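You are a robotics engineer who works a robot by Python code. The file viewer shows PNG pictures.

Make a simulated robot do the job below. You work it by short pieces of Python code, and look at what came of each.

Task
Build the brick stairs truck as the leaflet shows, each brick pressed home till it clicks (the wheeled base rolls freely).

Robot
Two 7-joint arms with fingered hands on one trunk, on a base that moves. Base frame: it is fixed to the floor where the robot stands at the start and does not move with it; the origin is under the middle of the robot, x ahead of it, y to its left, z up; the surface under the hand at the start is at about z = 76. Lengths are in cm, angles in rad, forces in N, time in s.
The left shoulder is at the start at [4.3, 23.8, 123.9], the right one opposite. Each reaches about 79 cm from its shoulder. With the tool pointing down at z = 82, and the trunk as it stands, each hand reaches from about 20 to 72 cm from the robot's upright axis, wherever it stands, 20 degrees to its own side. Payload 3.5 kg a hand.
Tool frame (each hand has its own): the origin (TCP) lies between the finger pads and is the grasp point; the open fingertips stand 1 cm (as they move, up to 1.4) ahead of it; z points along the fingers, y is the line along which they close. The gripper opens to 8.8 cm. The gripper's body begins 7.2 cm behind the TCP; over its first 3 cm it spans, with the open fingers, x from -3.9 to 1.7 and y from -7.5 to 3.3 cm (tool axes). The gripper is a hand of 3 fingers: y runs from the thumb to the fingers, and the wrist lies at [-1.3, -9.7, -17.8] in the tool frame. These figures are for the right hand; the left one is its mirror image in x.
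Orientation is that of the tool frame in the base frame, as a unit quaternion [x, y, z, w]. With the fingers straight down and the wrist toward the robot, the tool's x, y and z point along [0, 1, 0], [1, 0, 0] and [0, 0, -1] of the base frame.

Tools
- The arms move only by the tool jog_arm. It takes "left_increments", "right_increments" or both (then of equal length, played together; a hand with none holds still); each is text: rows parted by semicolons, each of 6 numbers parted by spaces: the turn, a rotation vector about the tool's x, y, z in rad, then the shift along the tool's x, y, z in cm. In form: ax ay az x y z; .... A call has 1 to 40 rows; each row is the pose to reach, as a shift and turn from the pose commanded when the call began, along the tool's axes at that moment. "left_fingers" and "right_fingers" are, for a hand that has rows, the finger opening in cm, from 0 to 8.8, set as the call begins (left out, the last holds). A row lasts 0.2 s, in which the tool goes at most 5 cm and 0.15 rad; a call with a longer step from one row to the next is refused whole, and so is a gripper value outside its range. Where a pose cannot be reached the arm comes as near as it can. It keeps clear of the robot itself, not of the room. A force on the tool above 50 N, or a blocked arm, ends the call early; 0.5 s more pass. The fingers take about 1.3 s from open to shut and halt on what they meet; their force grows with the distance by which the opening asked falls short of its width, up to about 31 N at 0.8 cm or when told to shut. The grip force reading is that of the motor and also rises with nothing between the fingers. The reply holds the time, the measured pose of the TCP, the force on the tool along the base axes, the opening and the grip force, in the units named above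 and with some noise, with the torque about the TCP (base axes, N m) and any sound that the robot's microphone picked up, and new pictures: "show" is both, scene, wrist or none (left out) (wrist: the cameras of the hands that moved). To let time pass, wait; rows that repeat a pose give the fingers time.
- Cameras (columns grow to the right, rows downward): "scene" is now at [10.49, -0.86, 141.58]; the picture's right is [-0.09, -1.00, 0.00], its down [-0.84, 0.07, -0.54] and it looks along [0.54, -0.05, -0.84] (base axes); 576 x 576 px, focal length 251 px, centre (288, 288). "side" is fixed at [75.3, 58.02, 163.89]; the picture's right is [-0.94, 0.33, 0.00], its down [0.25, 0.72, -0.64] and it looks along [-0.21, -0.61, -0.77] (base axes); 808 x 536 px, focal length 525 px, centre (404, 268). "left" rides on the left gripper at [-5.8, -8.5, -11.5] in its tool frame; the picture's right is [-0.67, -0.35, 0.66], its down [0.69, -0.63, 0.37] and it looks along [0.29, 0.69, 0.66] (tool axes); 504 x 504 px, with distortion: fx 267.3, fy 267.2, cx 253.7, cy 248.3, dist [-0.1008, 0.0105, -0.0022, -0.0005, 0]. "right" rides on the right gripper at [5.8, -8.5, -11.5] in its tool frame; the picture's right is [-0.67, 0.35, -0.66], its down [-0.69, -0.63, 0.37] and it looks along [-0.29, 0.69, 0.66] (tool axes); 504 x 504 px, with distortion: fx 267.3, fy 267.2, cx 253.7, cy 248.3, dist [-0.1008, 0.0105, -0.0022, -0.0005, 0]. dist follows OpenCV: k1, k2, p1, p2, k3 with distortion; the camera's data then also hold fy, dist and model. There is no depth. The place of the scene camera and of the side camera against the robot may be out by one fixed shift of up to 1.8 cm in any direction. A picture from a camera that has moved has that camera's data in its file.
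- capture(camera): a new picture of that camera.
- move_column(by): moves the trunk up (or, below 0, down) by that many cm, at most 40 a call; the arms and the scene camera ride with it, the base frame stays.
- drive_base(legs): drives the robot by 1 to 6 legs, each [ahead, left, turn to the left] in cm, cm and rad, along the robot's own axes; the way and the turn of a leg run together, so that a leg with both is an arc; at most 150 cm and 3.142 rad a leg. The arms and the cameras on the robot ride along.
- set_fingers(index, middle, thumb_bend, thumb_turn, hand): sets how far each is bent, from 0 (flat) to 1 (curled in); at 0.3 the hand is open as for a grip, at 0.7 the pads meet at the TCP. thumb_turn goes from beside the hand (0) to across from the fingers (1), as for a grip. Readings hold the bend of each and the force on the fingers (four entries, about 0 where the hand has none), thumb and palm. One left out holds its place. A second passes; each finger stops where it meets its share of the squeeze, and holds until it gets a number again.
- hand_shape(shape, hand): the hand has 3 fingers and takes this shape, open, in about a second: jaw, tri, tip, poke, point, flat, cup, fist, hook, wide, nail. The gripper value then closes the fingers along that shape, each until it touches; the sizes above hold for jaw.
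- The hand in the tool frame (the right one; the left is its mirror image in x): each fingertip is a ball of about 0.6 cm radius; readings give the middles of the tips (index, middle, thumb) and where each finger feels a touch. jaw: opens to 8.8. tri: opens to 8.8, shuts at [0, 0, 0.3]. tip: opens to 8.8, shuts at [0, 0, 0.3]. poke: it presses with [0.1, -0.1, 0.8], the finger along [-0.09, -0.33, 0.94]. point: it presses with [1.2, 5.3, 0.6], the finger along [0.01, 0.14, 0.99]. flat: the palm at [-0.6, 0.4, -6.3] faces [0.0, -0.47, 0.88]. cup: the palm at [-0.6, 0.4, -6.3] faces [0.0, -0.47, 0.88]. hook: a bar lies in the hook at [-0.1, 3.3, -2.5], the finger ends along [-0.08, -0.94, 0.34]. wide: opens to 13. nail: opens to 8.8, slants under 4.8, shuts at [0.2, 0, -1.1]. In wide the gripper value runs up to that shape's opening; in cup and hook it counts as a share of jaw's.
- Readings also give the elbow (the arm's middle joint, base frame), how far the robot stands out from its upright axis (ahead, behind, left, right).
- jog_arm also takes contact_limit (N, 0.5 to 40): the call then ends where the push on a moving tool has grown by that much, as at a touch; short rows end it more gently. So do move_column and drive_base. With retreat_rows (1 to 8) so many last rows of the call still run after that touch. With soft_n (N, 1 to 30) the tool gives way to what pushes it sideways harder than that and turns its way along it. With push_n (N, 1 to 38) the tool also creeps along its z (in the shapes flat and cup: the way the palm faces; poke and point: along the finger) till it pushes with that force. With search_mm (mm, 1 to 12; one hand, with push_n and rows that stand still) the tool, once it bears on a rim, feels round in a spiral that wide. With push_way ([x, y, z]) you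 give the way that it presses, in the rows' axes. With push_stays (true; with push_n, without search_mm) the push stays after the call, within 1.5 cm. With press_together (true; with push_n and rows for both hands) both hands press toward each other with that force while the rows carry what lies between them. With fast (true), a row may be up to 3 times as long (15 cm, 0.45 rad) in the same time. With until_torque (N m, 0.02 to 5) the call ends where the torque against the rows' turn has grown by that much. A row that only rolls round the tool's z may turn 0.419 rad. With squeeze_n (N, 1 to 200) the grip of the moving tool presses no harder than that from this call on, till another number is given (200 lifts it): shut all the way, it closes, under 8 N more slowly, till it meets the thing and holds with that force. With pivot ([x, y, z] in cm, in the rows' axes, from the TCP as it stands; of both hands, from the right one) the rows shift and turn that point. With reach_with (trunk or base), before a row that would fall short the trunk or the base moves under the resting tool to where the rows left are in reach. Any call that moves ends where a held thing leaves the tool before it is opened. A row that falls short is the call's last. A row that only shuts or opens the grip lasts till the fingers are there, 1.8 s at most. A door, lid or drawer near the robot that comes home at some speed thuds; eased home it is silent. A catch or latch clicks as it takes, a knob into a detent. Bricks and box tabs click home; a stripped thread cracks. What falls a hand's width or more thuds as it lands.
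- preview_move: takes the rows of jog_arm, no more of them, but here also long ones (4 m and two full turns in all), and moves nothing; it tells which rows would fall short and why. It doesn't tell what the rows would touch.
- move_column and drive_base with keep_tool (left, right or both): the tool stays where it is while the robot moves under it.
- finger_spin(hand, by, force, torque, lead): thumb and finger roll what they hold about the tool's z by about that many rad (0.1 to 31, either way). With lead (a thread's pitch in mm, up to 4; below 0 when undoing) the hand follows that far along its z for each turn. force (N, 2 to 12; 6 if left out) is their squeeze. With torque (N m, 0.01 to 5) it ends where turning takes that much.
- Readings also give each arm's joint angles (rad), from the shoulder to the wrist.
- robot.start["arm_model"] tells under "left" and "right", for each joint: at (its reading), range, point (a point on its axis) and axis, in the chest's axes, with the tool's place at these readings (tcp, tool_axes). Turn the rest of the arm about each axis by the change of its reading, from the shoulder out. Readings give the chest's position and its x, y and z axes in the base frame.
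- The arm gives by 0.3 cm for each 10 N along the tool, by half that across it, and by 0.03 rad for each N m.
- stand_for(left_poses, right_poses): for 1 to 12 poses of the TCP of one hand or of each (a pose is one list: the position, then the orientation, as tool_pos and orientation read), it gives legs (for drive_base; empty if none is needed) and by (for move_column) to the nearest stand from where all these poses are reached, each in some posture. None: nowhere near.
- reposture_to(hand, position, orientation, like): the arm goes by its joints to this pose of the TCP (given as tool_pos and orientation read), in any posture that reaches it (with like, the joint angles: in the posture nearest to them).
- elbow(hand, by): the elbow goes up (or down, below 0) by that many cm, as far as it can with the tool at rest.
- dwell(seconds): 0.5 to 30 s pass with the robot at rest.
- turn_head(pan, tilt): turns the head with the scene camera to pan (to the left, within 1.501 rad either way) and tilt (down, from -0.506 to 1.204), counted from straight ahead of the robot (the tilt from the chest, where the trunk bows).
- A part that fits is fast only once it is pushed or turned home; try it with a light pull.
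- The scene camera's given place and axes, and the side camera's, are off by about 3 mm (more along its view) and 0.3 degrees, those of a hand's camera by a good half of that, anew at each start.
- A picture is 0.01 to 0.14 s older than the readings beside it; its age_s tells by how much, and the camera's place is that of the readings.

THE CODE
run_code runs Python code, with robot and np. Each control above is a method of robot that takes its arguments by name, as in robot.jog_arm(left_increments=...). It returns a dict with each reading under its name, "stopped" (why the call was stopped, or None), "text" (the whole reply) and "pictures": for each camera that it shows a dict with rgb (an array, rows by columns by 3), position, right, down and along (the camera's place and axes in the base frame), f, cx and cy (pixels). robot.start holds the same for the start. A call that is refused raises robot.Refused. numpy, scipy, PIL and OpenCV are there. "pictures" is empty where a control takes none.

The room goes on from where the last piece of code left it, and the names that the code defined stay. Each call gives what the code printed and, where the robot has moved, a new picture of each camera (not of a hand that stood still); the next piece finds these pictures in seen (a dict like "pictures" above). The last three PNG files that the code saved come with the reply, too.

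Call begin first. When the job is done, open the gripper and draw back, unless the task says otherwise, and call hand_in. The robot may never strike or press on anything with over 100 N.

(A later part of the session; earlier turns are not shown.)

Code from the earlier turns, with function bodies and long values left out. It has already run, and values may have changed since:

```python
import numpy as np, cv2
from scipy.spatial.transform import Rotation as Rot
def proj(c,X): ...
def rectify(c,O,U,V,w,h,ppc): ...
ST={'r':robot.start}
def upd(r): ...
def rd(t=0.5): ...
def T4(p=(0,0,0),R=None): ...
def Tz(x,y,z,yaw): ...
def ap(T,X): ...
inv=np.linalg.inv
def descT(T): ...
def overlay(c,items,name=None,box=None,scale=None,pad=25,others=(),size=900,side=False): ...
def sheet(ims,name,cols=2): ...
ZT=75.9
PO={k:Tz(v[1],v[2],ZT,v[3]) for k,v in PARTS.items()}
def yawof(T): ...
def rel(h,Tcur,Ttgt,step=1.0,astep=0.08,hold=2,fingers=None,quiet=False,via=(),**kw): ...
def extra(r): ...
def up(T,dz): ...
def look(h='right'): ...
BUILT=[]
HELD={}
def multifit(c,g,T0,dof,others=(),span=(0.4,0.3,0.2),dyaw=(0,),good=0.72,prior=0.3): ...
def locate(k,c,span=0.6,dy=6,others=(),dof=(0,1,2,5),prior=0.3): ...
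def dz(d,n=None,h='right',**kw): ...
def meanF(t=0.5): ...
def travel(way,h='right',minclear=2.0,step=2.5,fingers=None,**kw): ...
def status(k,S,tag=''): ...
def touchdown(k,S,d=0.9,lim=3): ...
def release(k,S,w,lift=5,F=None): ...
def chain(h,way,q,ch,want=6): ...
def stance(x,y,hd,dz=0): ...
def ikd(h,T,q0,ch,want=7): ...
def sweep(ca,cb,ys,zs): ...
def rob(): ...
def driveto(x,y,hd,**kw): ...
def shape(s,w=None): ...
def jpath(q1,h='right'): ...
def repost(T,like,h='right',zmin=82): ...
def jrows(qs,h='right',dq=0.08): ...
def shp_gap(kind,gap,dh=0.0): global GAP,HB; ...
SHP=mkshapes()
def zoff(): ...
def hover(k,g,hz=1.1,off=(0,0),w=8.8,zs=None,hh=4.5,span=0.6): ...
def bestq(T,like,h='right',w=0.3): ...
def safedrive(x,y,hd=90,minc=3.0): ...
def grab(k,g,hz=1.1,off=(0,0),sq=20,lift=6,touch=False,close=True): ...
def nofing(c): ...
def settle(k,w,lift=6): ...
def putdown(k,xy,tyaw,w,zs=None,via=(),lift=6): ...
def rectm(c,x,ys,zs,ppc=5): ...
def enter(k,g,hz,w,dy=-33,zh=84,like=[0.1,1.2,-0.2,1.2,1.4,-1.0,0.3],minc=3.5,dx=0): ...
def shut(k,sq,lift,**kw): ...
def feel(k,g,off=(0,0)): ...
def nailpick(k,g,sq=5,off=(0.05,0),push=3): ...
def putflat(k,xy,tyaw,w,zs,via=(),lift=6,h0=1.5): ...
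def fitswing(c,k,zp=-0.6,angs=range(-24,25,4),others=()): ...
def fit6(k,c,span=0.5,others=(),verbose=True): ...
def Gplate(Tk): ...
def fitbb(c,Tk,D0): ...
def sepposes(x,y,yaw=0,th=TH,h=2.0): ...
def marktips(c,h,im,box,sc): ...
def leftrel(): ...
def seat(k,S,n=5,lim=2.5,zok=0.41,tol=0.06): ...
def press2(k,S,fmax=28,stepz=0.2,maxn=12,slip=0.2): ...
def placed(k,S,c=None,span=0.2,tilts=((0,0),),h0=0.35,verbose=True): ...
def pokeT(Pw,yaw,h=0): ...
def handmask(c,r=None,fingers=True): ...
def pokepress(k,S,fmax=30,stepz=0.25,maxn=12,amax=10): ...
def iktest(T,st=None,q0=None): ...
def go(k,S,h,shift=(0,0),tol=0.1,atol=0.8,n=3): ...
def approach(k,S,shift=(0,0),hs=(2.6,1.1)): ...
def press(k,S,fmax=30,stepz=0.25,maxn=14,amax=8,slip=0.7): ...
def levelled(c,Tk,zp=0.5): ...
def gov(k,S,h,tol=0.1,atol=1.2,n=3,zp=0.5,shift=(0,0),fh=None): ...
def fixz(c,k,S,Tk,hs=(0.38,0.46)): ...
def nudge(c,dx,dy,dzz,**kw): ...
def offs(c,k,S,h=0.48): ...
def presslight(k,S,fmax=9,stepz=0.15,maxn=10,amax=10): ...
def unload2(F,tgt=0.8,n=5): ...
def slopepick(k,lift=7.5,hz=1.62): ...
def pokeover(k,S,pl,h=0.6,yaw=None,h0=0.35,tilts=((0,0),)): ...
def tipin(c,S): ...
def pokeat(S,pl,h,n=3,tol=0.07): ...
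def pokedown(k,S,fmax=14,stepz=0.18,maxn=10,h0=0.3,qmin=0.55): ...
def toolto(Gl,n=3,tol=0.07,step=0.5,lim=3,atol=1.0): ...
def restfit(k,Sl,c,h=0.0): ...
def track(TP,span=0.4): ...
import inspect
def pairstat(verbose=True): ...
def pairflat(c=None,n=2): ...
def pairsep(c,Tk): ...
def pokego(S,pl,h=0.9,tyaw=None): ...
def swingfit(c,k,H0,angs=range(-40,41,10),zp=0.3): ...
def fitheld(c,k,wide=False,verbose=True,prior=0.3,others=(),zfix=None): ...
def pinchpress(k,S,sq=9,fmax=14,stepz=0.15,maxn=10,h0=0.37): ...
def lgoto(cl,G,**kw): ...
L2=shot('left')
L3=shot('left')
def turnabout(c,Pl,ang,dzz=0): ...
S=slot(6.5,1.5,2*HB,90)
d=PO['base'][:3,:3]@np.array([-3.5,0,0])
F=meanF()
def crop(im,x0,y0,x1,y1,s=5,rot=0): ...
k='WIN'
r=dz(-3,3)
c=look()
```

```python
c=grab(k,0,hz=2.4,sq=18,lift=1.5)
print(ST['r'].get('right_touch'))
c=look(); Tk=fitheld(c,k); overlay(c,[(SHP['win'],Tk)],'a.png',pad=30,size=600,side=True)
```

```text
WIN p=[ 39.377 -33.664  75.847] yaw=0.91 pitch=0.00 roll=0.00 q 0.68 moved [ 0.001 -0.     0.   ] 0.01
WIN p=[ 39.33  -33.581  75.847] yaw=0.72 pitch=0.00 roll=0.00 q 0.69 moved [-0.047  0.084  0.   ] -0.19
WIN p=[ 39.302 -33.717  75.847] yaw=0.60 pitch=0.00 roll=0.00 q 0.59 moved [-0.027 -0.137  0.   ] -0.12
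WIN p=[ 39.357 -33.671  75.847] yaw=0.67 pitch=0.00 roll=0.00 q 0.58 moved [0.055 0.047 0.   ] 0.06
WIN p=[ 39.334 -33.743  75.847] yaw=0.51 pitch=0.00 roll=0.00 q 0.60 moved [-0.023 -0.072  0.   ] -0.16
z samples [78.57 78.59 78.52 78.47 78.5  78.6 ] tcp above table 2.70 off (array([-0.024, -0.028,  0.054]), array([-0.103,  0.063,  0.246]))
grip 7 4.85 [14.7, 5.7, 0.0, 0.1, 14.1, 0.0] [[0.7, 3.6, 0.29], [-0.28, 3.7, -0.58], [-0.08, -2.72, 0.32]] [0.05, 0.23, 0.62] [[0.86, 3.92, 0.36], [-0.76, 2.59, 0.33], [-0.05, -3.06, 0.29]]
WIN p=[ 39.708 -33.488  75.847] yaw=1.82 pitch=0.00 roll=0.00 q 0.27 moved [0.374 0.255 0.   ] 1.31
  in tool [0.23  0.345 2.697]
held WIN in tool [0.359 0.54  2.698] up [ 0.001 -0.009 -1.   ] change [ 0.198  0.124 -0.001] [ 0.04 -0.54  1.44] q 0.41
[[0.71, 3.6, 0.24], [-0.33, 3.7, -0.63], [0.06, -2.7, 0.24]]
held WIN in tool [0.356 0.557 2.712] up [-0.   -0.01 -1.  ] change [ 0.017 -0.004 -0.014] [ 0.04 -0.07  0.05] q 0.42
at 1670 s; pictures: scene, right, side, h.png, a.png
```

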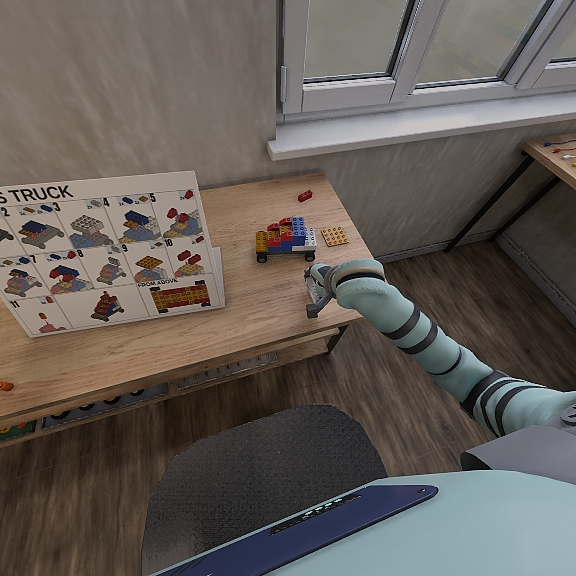

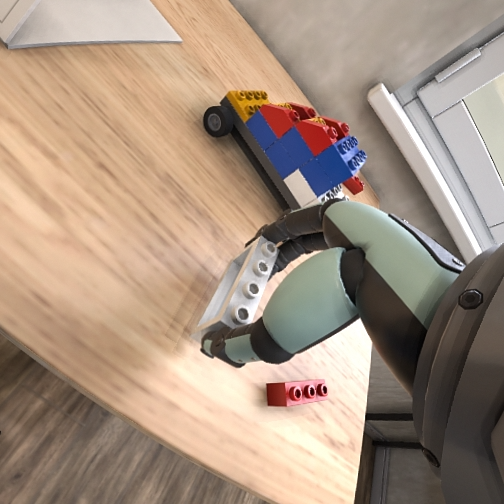

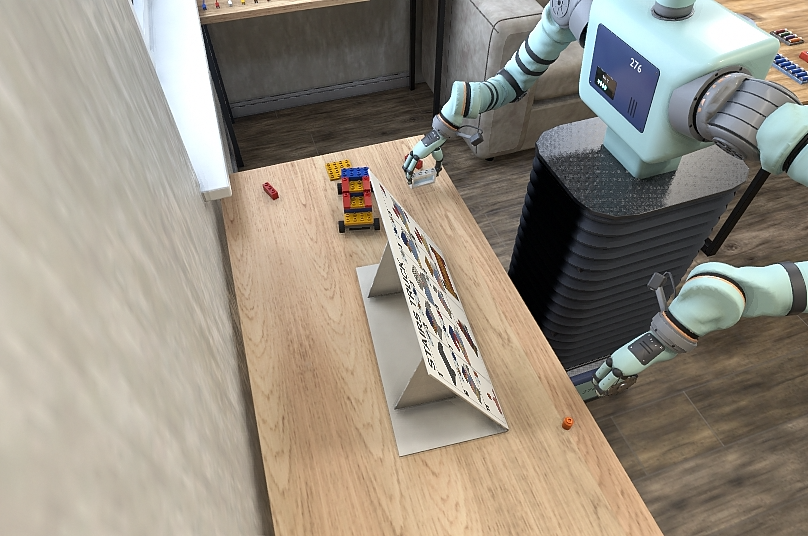

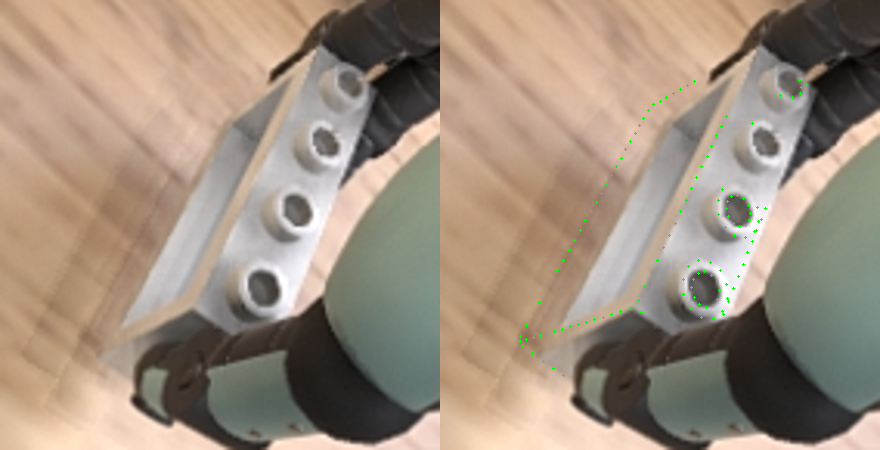

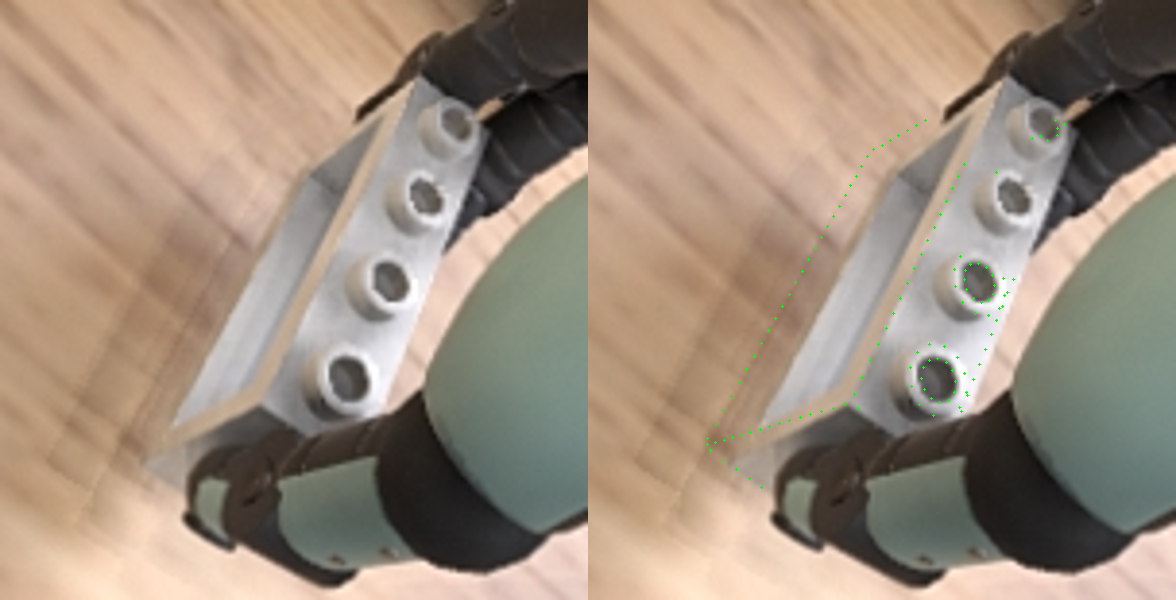

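```python
H0=HELD[k].copy(); print(H0.round(2))
cc=nofing(c); best=None
for a in (-15,-10,-5,0,5,10,15):
  for yw in (-4,2):
    Hs=T4((0,0,-1.1))@T4(R=Rot.from_euler('yz',[a,yw],degrees=True))@T4((0,0,1.1))@H0
    T,q=multifit(cc,SHP['win'],c['tool']@Hs,range(6),(),span=(0.2,0.2,0.1))
    if best is None or q>best[1]: best=(T,q,a,yw)
T,q,a,yw=best; HELD[k]=inv(c['tool'])@T; print(q,a,yw,descT(T),HELD[k].round(2))
overlay(c,[(SHP['win'],T)],'a.png',pad=30,size=600,side=True)
```

```text
[[ 0.05  1.   -0.    0.36]
 [ 1.   -0.05 -0.01  0.56]
 [-0.01  0.   -1.    2.71]
 [ 0.    0.    0.    1.  ]]
0.6804724924477292 -5 2 p=[ 39.82  -33.717  77.399] yaw=3.01 pitch=-0.49 roll=-6.71 [[ 0.05  0.99  0.12 -0.1 ]
 [ 1.   -0.05 -0.01  0.52]
 [-0.01  0.12 -0.99  2.6 ]
 [ 0.    0.    0.    1.  ]]
at 1670 s; pictures: a.png
```

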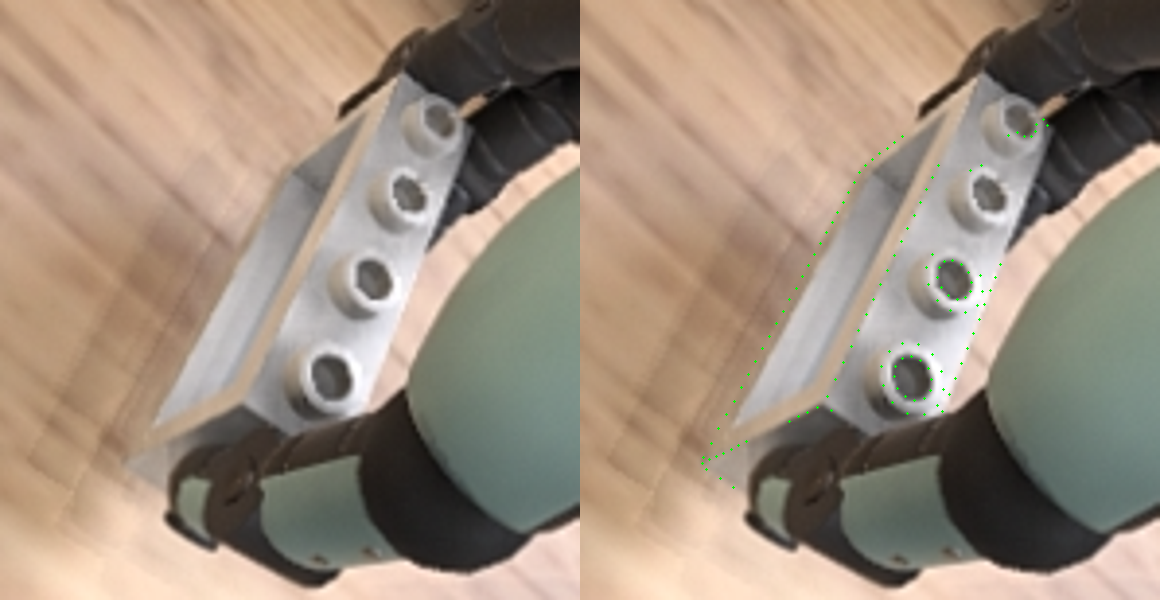

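```python
print({kk:v for kk,v in ST['r'].items() if kk.startswith('right') and 'joint' not in kk})
Tt=Tz(41.5,-31,ZT+0.5,-8)
G=Tt@inv(HELD[k]); print(descT(G))
r=travel([up(G,1.2),G]); 
c=look(); Tk=fitheld(c,k); print(descT(Tk))
r=dz(0.9,12,contact_limit=2.0); F=meanF()
c=look(); Tk=fitheld(c,k); print(descT(Tk)); overlay(c,[(SHP['win'],Tk)],'a.png',pad=30,size=600,side=True)
```

```text
{'right_tool_pos': [39.27, -33.6, 79.95], 'right_orientation': [0.706, 0.708, 0.001, -0.001], 'right_ft_force': [0.0, -0.9, 0.4], 'right_mean force': [-0.34, -0.09, 0.07], 'right_moment': [0.03, 0.0, -0.01], 'right_width': 4.88, 'right_gripper_force': 18.1, 'right_shape': 'tri', 'right_bend': [0.4, 0.52, 0.49, 0.99], 'right_finger forces': [14.8, 5.5, 0.0, 0.0, 14.1, 0.0], 'right_fingertips': [[0.86, 3.92, 0.36], [-0.61, 2.6, 0.36], [0.16, -3.03, 0.28]], 'right_touch': [[0.71, 3.6, 0.24], [-0.33, 3.7, -0.63], [0.06, -2.7, 0.24]], 'right_elbow': [8.13, -51.58, 88.04]}
p=[ 40.99  -31.112  78.952] yaw=79.29 pitch=-6.77 roll=-179.20
path: leaflet 16.9 wall 43.1 table 11.3 ikerr 0.00 q [ 0.23  0.42 -0.41  2.13  0.62 -1.8   1.39]
travel -> [41.31, -31.19, 79.08] F [-1.0, 0.5, -0.4] q [ 0.22  0.39 -0.38  2.14  0.62 -1.81  1.36] clear [16.8, 18.0, 42.8, 11.6] 
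held WIN in tool [-0.171  0.534  2.614] up [ 0.138 -0.013 -0.99 ] change [ 0.014 -0.066 -0.018] [-1.18  0.13 -0.05] q 0.70
p=[ 41.681 -31.049  76.453] yaw=-7.74 pitch=0.24 roll=-1.36
  >> ["stopped in row 10 (right hand): the force on the tool changed by as much as was asked; the commanded pose now lies on the row's line, as far along as the tool got"]
  F [0.28, -0.21, 0.97] M [0.03, -0.08, -0.01] fingers [15.2, 6.4, 0.0, 0.0, 14.4, 0.0] 
held WIN in tool [-0.191  0.544  2.597] up [ 0.132 -0.011 -0.991] change [ 0.009 -0.023  0.014] [0.36 0.09 0.77] q 0.67
p=[ 41.617 -31.119  75.787] yaw=-6.95 pitch=0.20 roll=-0.97
at 1675 s; pictures: scene, right, side, a.png
```

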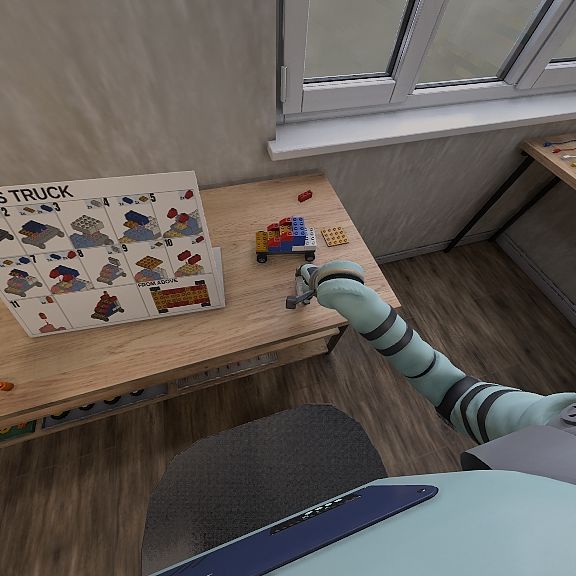

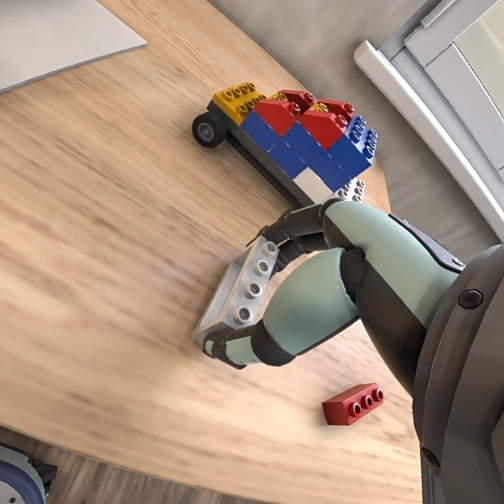

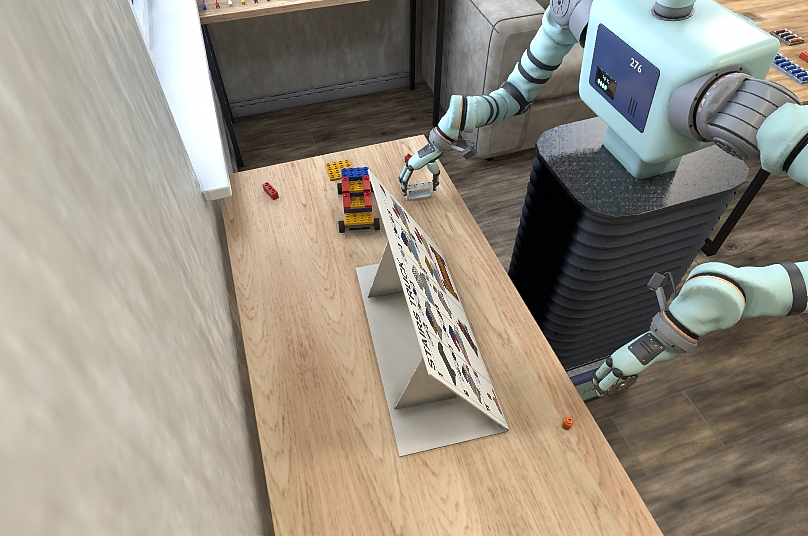

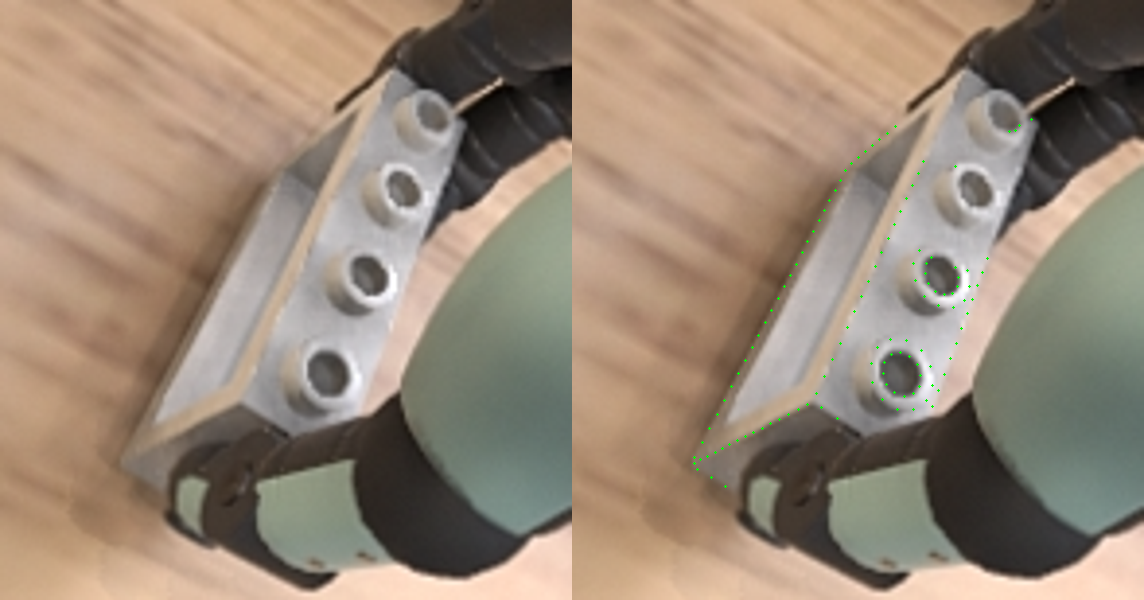

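```python
r=upd(robot.set_fingers(middle=0.30,hand='right')); print(r['right_bend'],r['right_finger forces'],r['right_fingertips'],r.get('right_touch'),extra(r)); F=meanF()
c=look(); Tk=fitheld(c,k); print(descT(Tk)); overlay(c,[(SHP['win'],Tk)],'a.png',pad=30,size=600,side=True)
```

```text
[0.39, 0.49, 0.55, 1.0] [19.2, 11.9, 0.0, 0.1, 12.0, 0.1] [[0.73, 4.08, 0.26], [-0.68, 2.88, 0.27], [-0.15, -2.92, 0.21]] [[0.74, 3.83, 0.31], [-0.37, 3.45, 0.29], [-0.06, -2.5, 0.19]] []
  F [0.1, -0.32, 0.29] M [0.01, 0.0, 0.0] fingers [19.4, 11.7, 0.0, 0.0, 11.9, 0.0] 
held WIN in tool [-0.18   0.751  2.568] up [ 0.133 -0.014 -0.991] change [ 0.207 -0.006  0.027] [-0.05 -0.2   1.23] q 0.69
p=[ 41.816 -31.151  75.78 ] yaw=-5.73 pitch=0.13 roll=-1.03
at 1676 s; pictures: scene, right, side, a.png
```

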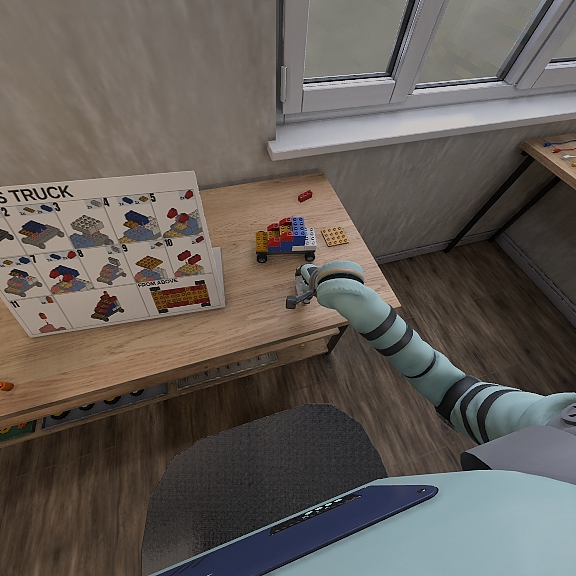

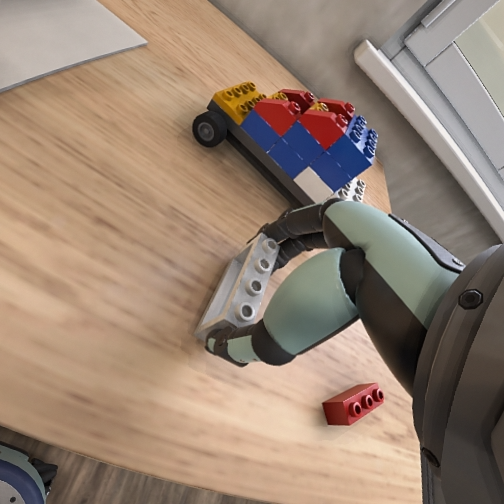

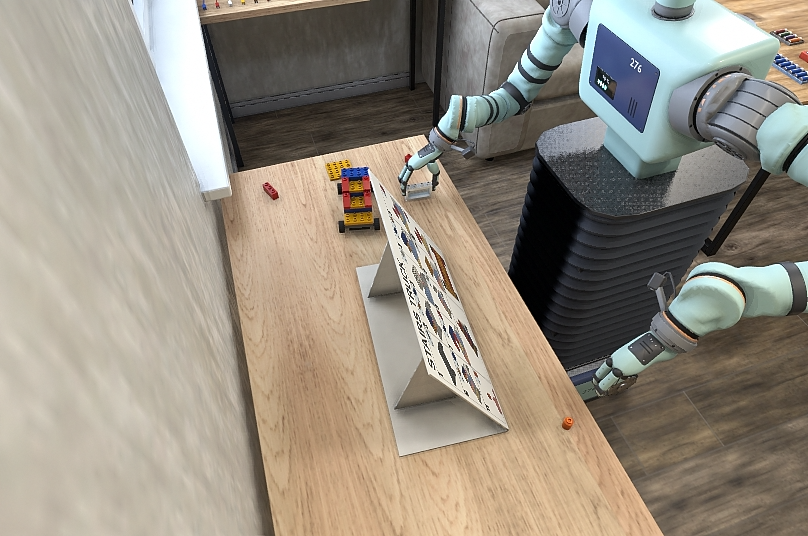

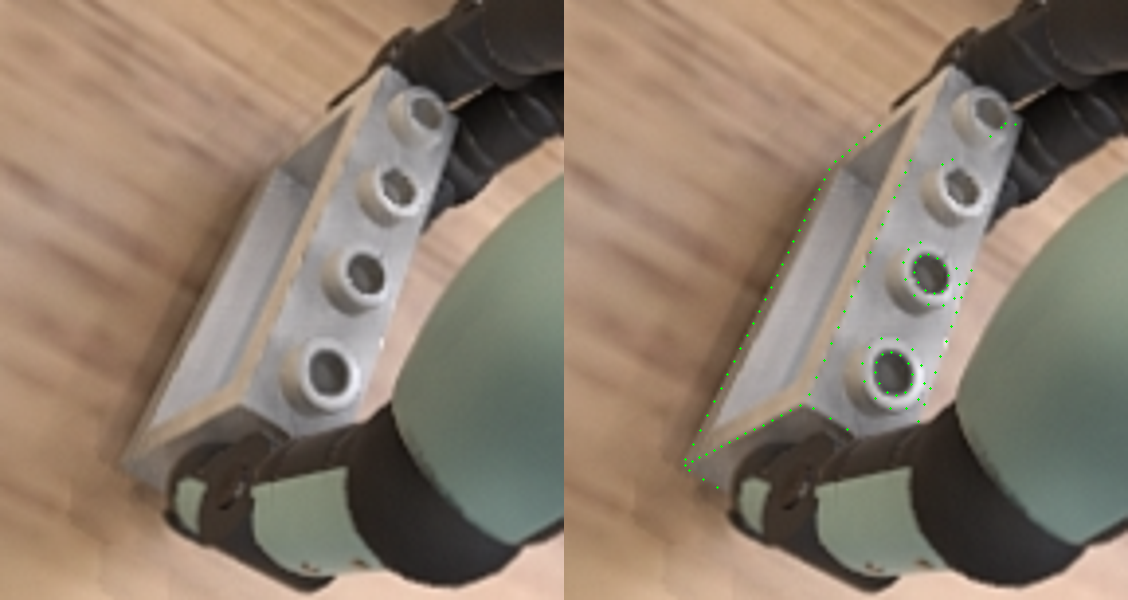

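```python
def sf(**kw):
    r=upd(robot.set_fingers(hand='right',**kw)); print(r['right_bend'],r['right_finger forces'],r['right_fingertips'],r.get('right_touch'),extra(r)); return r
r=sf(middle=0.505); F=meanF()
c=look(); Tk=fitheld(c,k); print(descT(Tk)); overlay(c,[(SHP['win'],Tk)],'a.png',pad=30,size=600,side=True)
```

```text
[0.37, 0.5, 0.55, 1.0] [10.7, 1.1, 0.1, 0.1, 11.2, 0.0] [[0.75, 4.26, 0.19], [-0.89, 2.91, 0.36], [0.03, -2.78, 0.18]] [[0.57, 4.09, 0.24], [-0.43, 3.48, -0.17], [0.04, -2.36, 0.16]] []
  F [0.04, 0.19, -0.05] M [0.02, -0.01, -0.03] fingers [10.8, 1.1, 0.0, 0.0, 11.2, 0.0] 
held WIN in tool [-0.264  0.862  2.546] up [ 0.15  -0.013 -0.989] change [ 0.103 -0.095  0.01 ] [-1.    0.15 -2.2 ] q 0.65
p=[ 41.912 -31.254  75.843] yaw=-7.93 pitch=0.20 roll=-2.03
at 1678 s; pictures: scene, side, a.png
```

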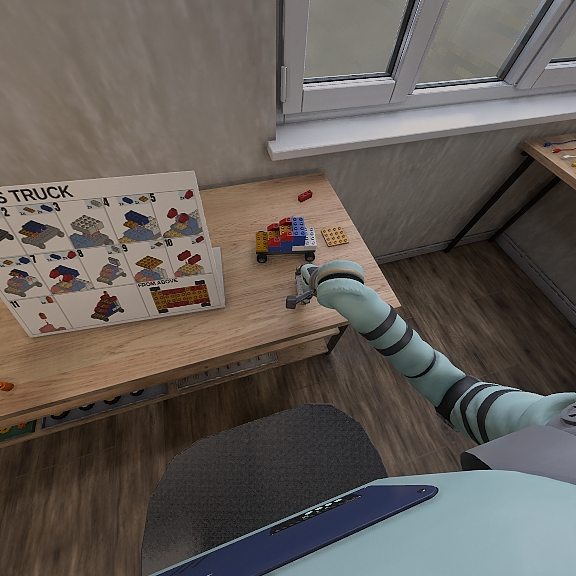

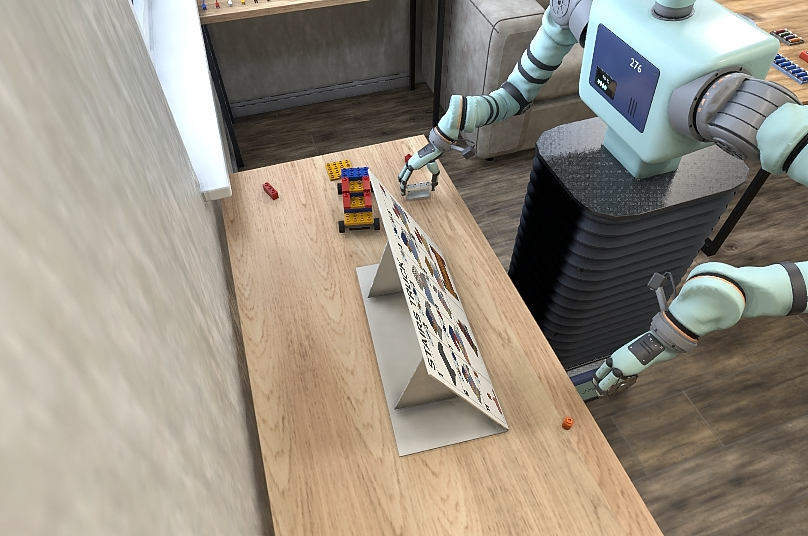

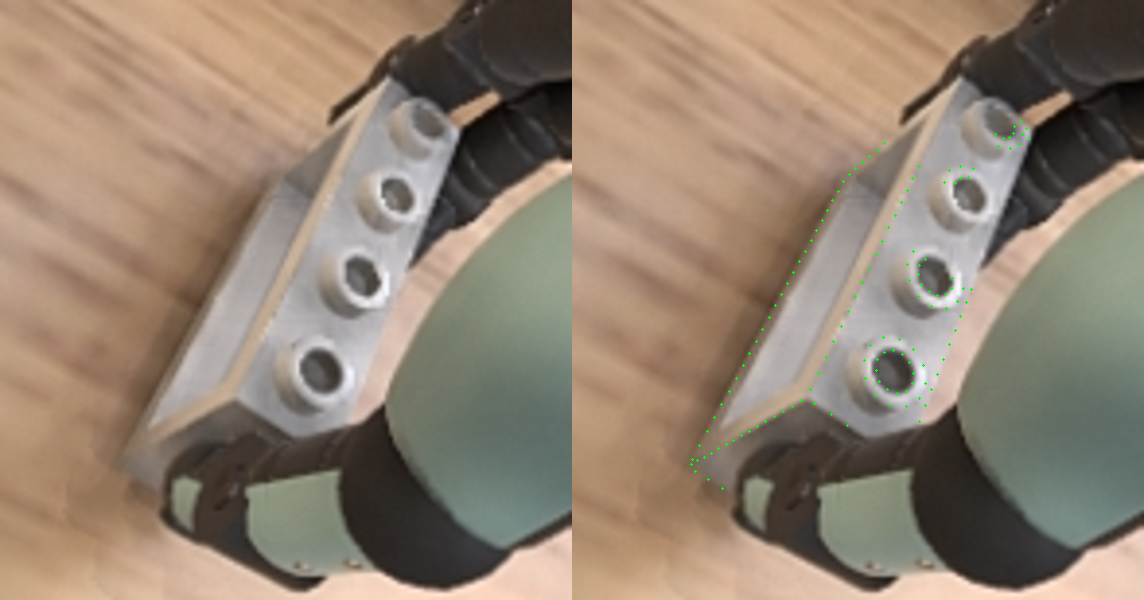

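```python
r=dz(0.08,2); F=meanF()
r=sf(index=0.29,thumb_bend=0.42)
c=look(); Tk=fitheld(c,k); print(descT(Tk))
d=c['tool'][:3,:3]@np.array([-1.0,0,0]); d[2]=0
r=rel('right',c['tool'],T4(d)@c['tool'],step=0.2,quiet=True)
PO[k]=Tz(Tk[0,3],Tk[1,3],ZT,yawof(Tk)); c=look(); locate(k,c)
overlay(c,[(SHP['win'],PO[k])],'a.png',pad=30,size=600,side=True); print(rd().get('right_touch'))
```

```text
F [-0.3, 0.15, -0.03] M [0.02, -0.03, -0.03] fingers [10.8, 1.1, 0.0, 0.1, 11.1, 0.0] 
[0.32, 0.5, 0.4, 1.0] [0.1, 0.0, 0.0, 0.0, 0.0, 0.0] [[0.5, 4.76, 0.35], [-0.88, 2.76, 0.22], [-0.23, -3.75, 0.33]] None []
held WIN in tool [-0.284  0.601  2.595] up [ 0.16  -0.01  -0.987] change [-0.262 -0.002 -0.048] [-0.58  0.19  1.41] q 0.39
p=[ 41.662 -31.223  75.796] yaw=-6.53 pitch=0.45 roll=-2.61
WIN p=[ 41.477 -30.922  75.818] yaw=-6.31 pitch=0.00 roll=0.00 q 0.72 moved [-0.185  0.301 -0.03 ] 0.23
None
at 1683 s; pictures: scene, right, side, a.png
```

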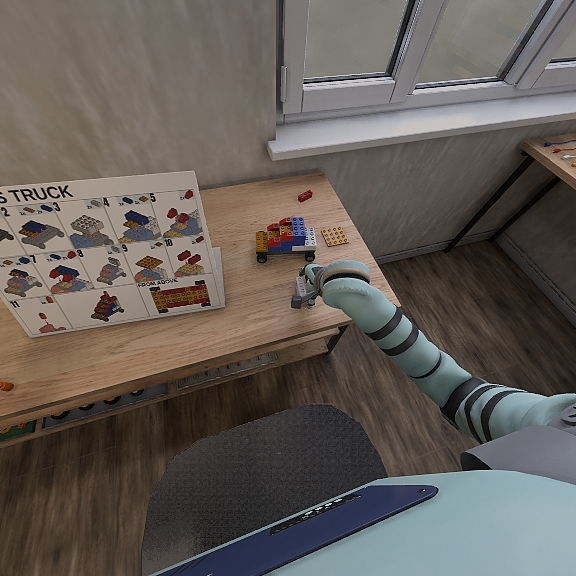

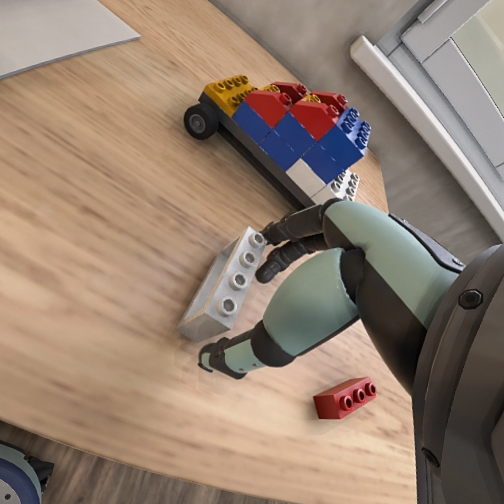

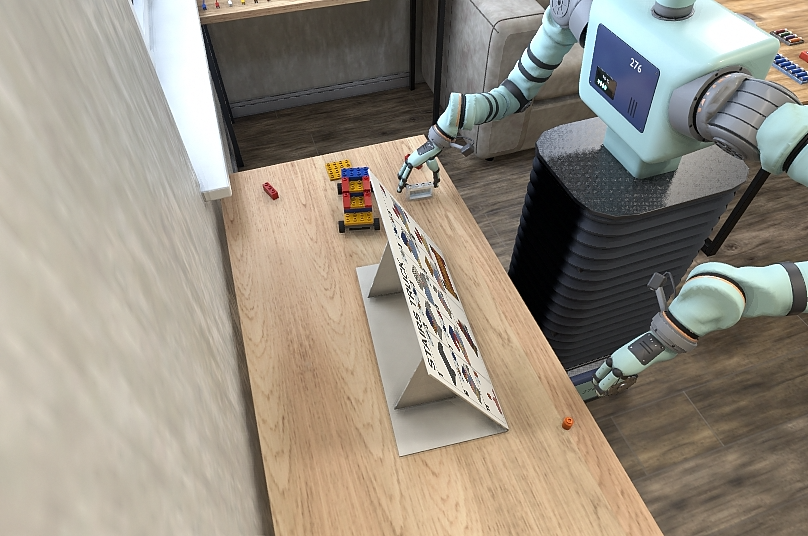

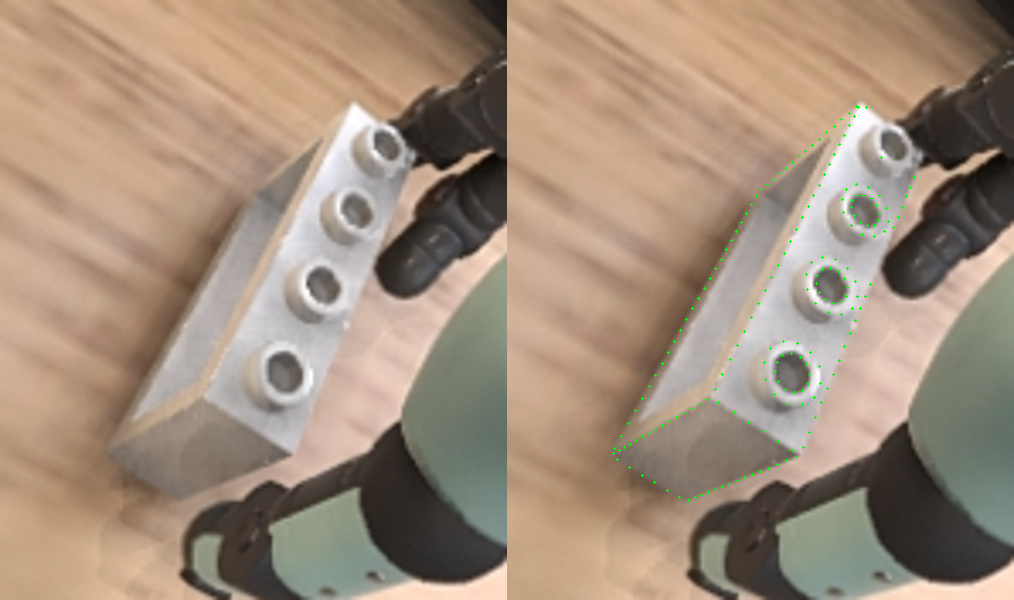

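```python
r=rel('right',c['tool'],T4(d*0.8+[0,0,5])@c['tool'],step=0.6,quiet=True,via=[T4(d*0.8)@c['tool']])
shape('tri',3.6)
c=hover(k,90,hz=3.65,w=3.6,zs=86,hh=3.5)
c=look(); overlay(c,[(SHP['win'],PO[k])],'a.png',pad=30,size=700,side=True)
```

```text
path: leaflet 13.4 wall 42.0 table 15.9 ikerr 0.00 q [ 0.53  0.7  -0.35  1.84  1.83 -1.72 -0.27]
travel -> [41.42, -30.95, 83.28] F [0.3, 0.0, 0.5] q [ 0.5   0.63 -0.27  1.85  1.82 -1.83 -0.24] clear [13.4, 16.0, 42.3, 16.0] 
WIN p=[ 41.505 -30.852  75.847] yaw=-6.11 pitch=0.00 roll=0.00 q 0.74 moved [0.028 0.07  0.   ] 0.19
at 1693 s; pictures: scene, right, side, h.png, a.png
```

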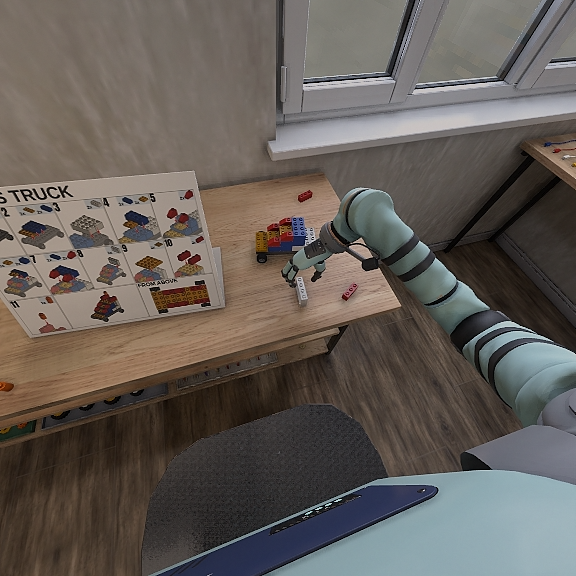

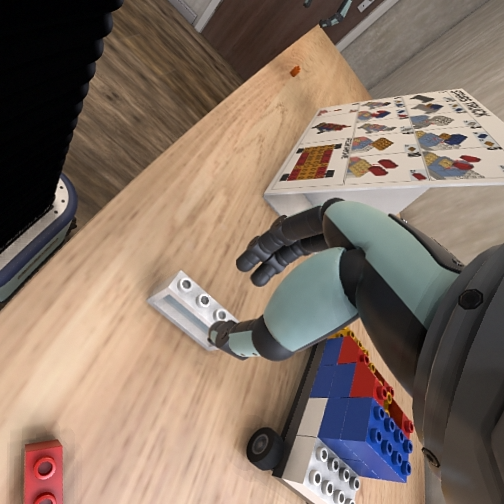

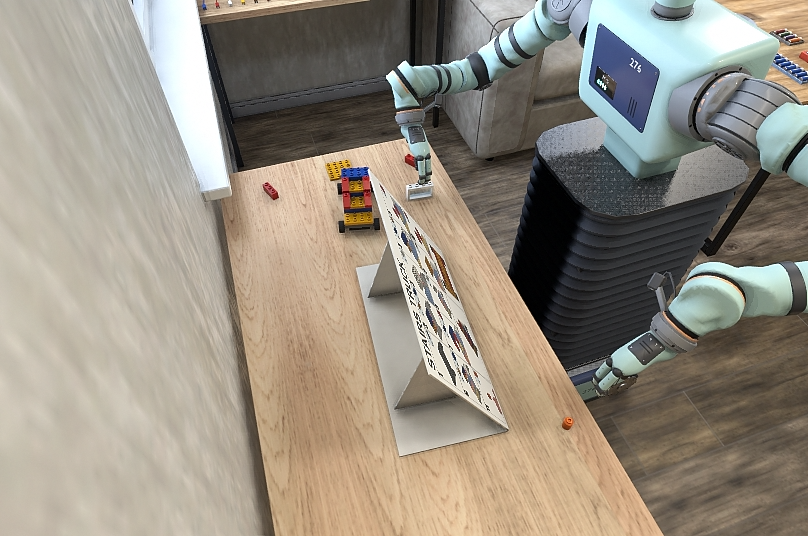

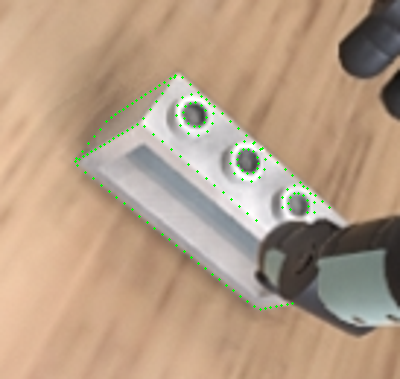

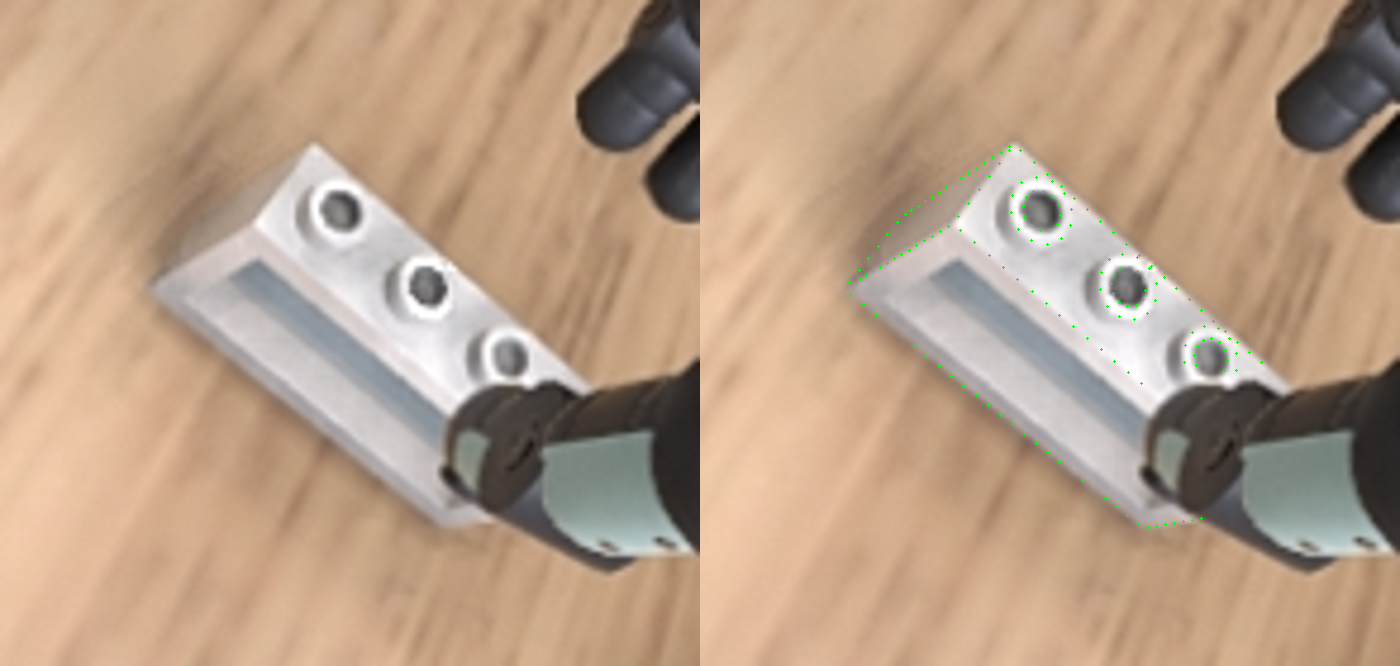

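```python
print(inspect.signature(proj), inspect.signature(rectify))
def rectplane(c,T,u0,u1,v0,v1,ppc=120):
    U,V=np.meshgrid(np.arange(u0,u1,1/ppc),np.arange(v1,v0,-1/ppc)); P=ap(T,np.c_[U.ravel(),V.ravel(),0*U.ravel()])
    uv=proj(c,P); uv=uv[0] if isinstance(uv,tuple) else uv
    im=cv2.remap(c['rgb'],uv[:,0].reshape(U.shape).astype(np.float32),uv[:,1].reshape(U.shape).astype(np.float32),cv2.INTER_CUBIC)
    for v in np.arange(np.ceil(v0*2)/2,v1,0.5):
        y=int((v1-v)*ppc); cv2.line(im,(0,y),(25,y),(255,0,0),1); cv2.putText(im,'%.1f'%v,(27,y+4),0,0.45,(255,0,0),1)
    return im
Tf=PO[k]@T4((0,-0.757,0))@T4(R=Rot.from_euler('x',90,degrees=True))
a=rectplane(c,Tf,-4,1,-0.5,4.5); b=rectplane(c,PO[k]@T4((0,0,0.6)),-4,1,-2.5,2.5)
sheet([a,b],'a.png')
```

```text
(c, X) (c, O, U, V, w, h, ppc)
at 1693 s; pictures: a.png
```

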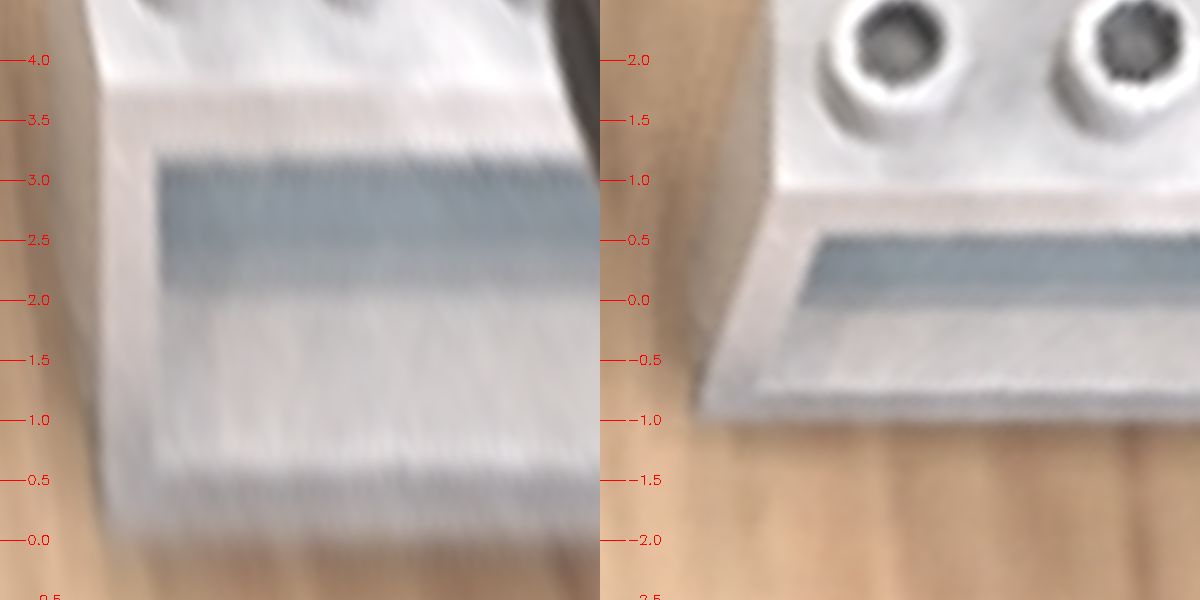

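```python
c=grab(k,90,hz=3.55,off=(0,0.1),sq=16,lift=1.5)
print(ST['r'].get('right_touch'))
c=look(); Tk=fitheld(c,k); overlay(c,[(SHP['win'],Tk)],'a.png',pad=30,size=600,side=True)
```

```text
WIN p=[ 41.505 -30.852  75.847] yaw=-6.11 pitch=0.00 roll=0.00 q 0.75 moved [-0. -0.  0.] 0.01
WIN p=[ 41.454 -30.958  75.847] yaw=-6.38 pitch=0.00 roll=0.00 q 0.76 moved [-0.051 -0.106  0.   ] -0.27
WIN p=[ 41.408 -31.052  75.847] yaw=-6.20 pitch=0.00 roll=0.00 q 0.77 moved [-0.046 -0.094  0.   ] 0.18
WIN p=[ 41.382 -31.061  75.847] yaw=-6.10 pitch=0.00 roll=0.00 q 0.70 moved [-0.026 -0.009  0.   ] 0.10
WIN p=[ 41.508 -31.004  75.847] yaw=-6.10 pitch=0.00 roll=0.00 q 0.83 moved [0.126 0.057 0.   ] 0.01
z samples [79.67 79.83 79.74 79.79 79.74 79.82] tcp above table 3.92 off (array([-0.013,  0.064, -0.018]), array([ 0.153, -0.151,  0.358]))
grip 0 1.05 [8.0, 7.5, 0.0, 0.0, 15.3, 0.0] [[0.69, 0.7, 0.3], [-0.78, 0.59, 0.32], [0.04, -0.91, 0.19]] [-0.08, -0.02, -0.16] [[0.64, 1.02, 0.26], [-0.9, 0.98, 0.25], [0.12, -1.27, 0.24]]
WIN p=[ 41.563 -31.079  75.847] yaw=-11.89 pitch=0.00 roll=0.00 q 0.74 moved [ 0.055 -0.075  0.   ] -5.79
  in tool [-0.052 -0.096  3.918]
held WIN in tool [-0.034 -0.201  3.882] up [-0.009  0.023 -1.   ] change [-0.008 -0.106  0.037] [-1.5   0.54  1.92] q 0.86
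[[0.71, 0.72, 0.31], [-0.79, 0.62, 0.28], [-0.05, -0.81, 0.2]]
held WIN in tool [-0.032 -0.206  3.871] up [-0.009  0.022 -1.   ] change [-0.002 -0.005  0.011] [0.01 0.   0.04] q 0.85
at 1701 s; pictures: scene, right, side, h.png, a.png
```

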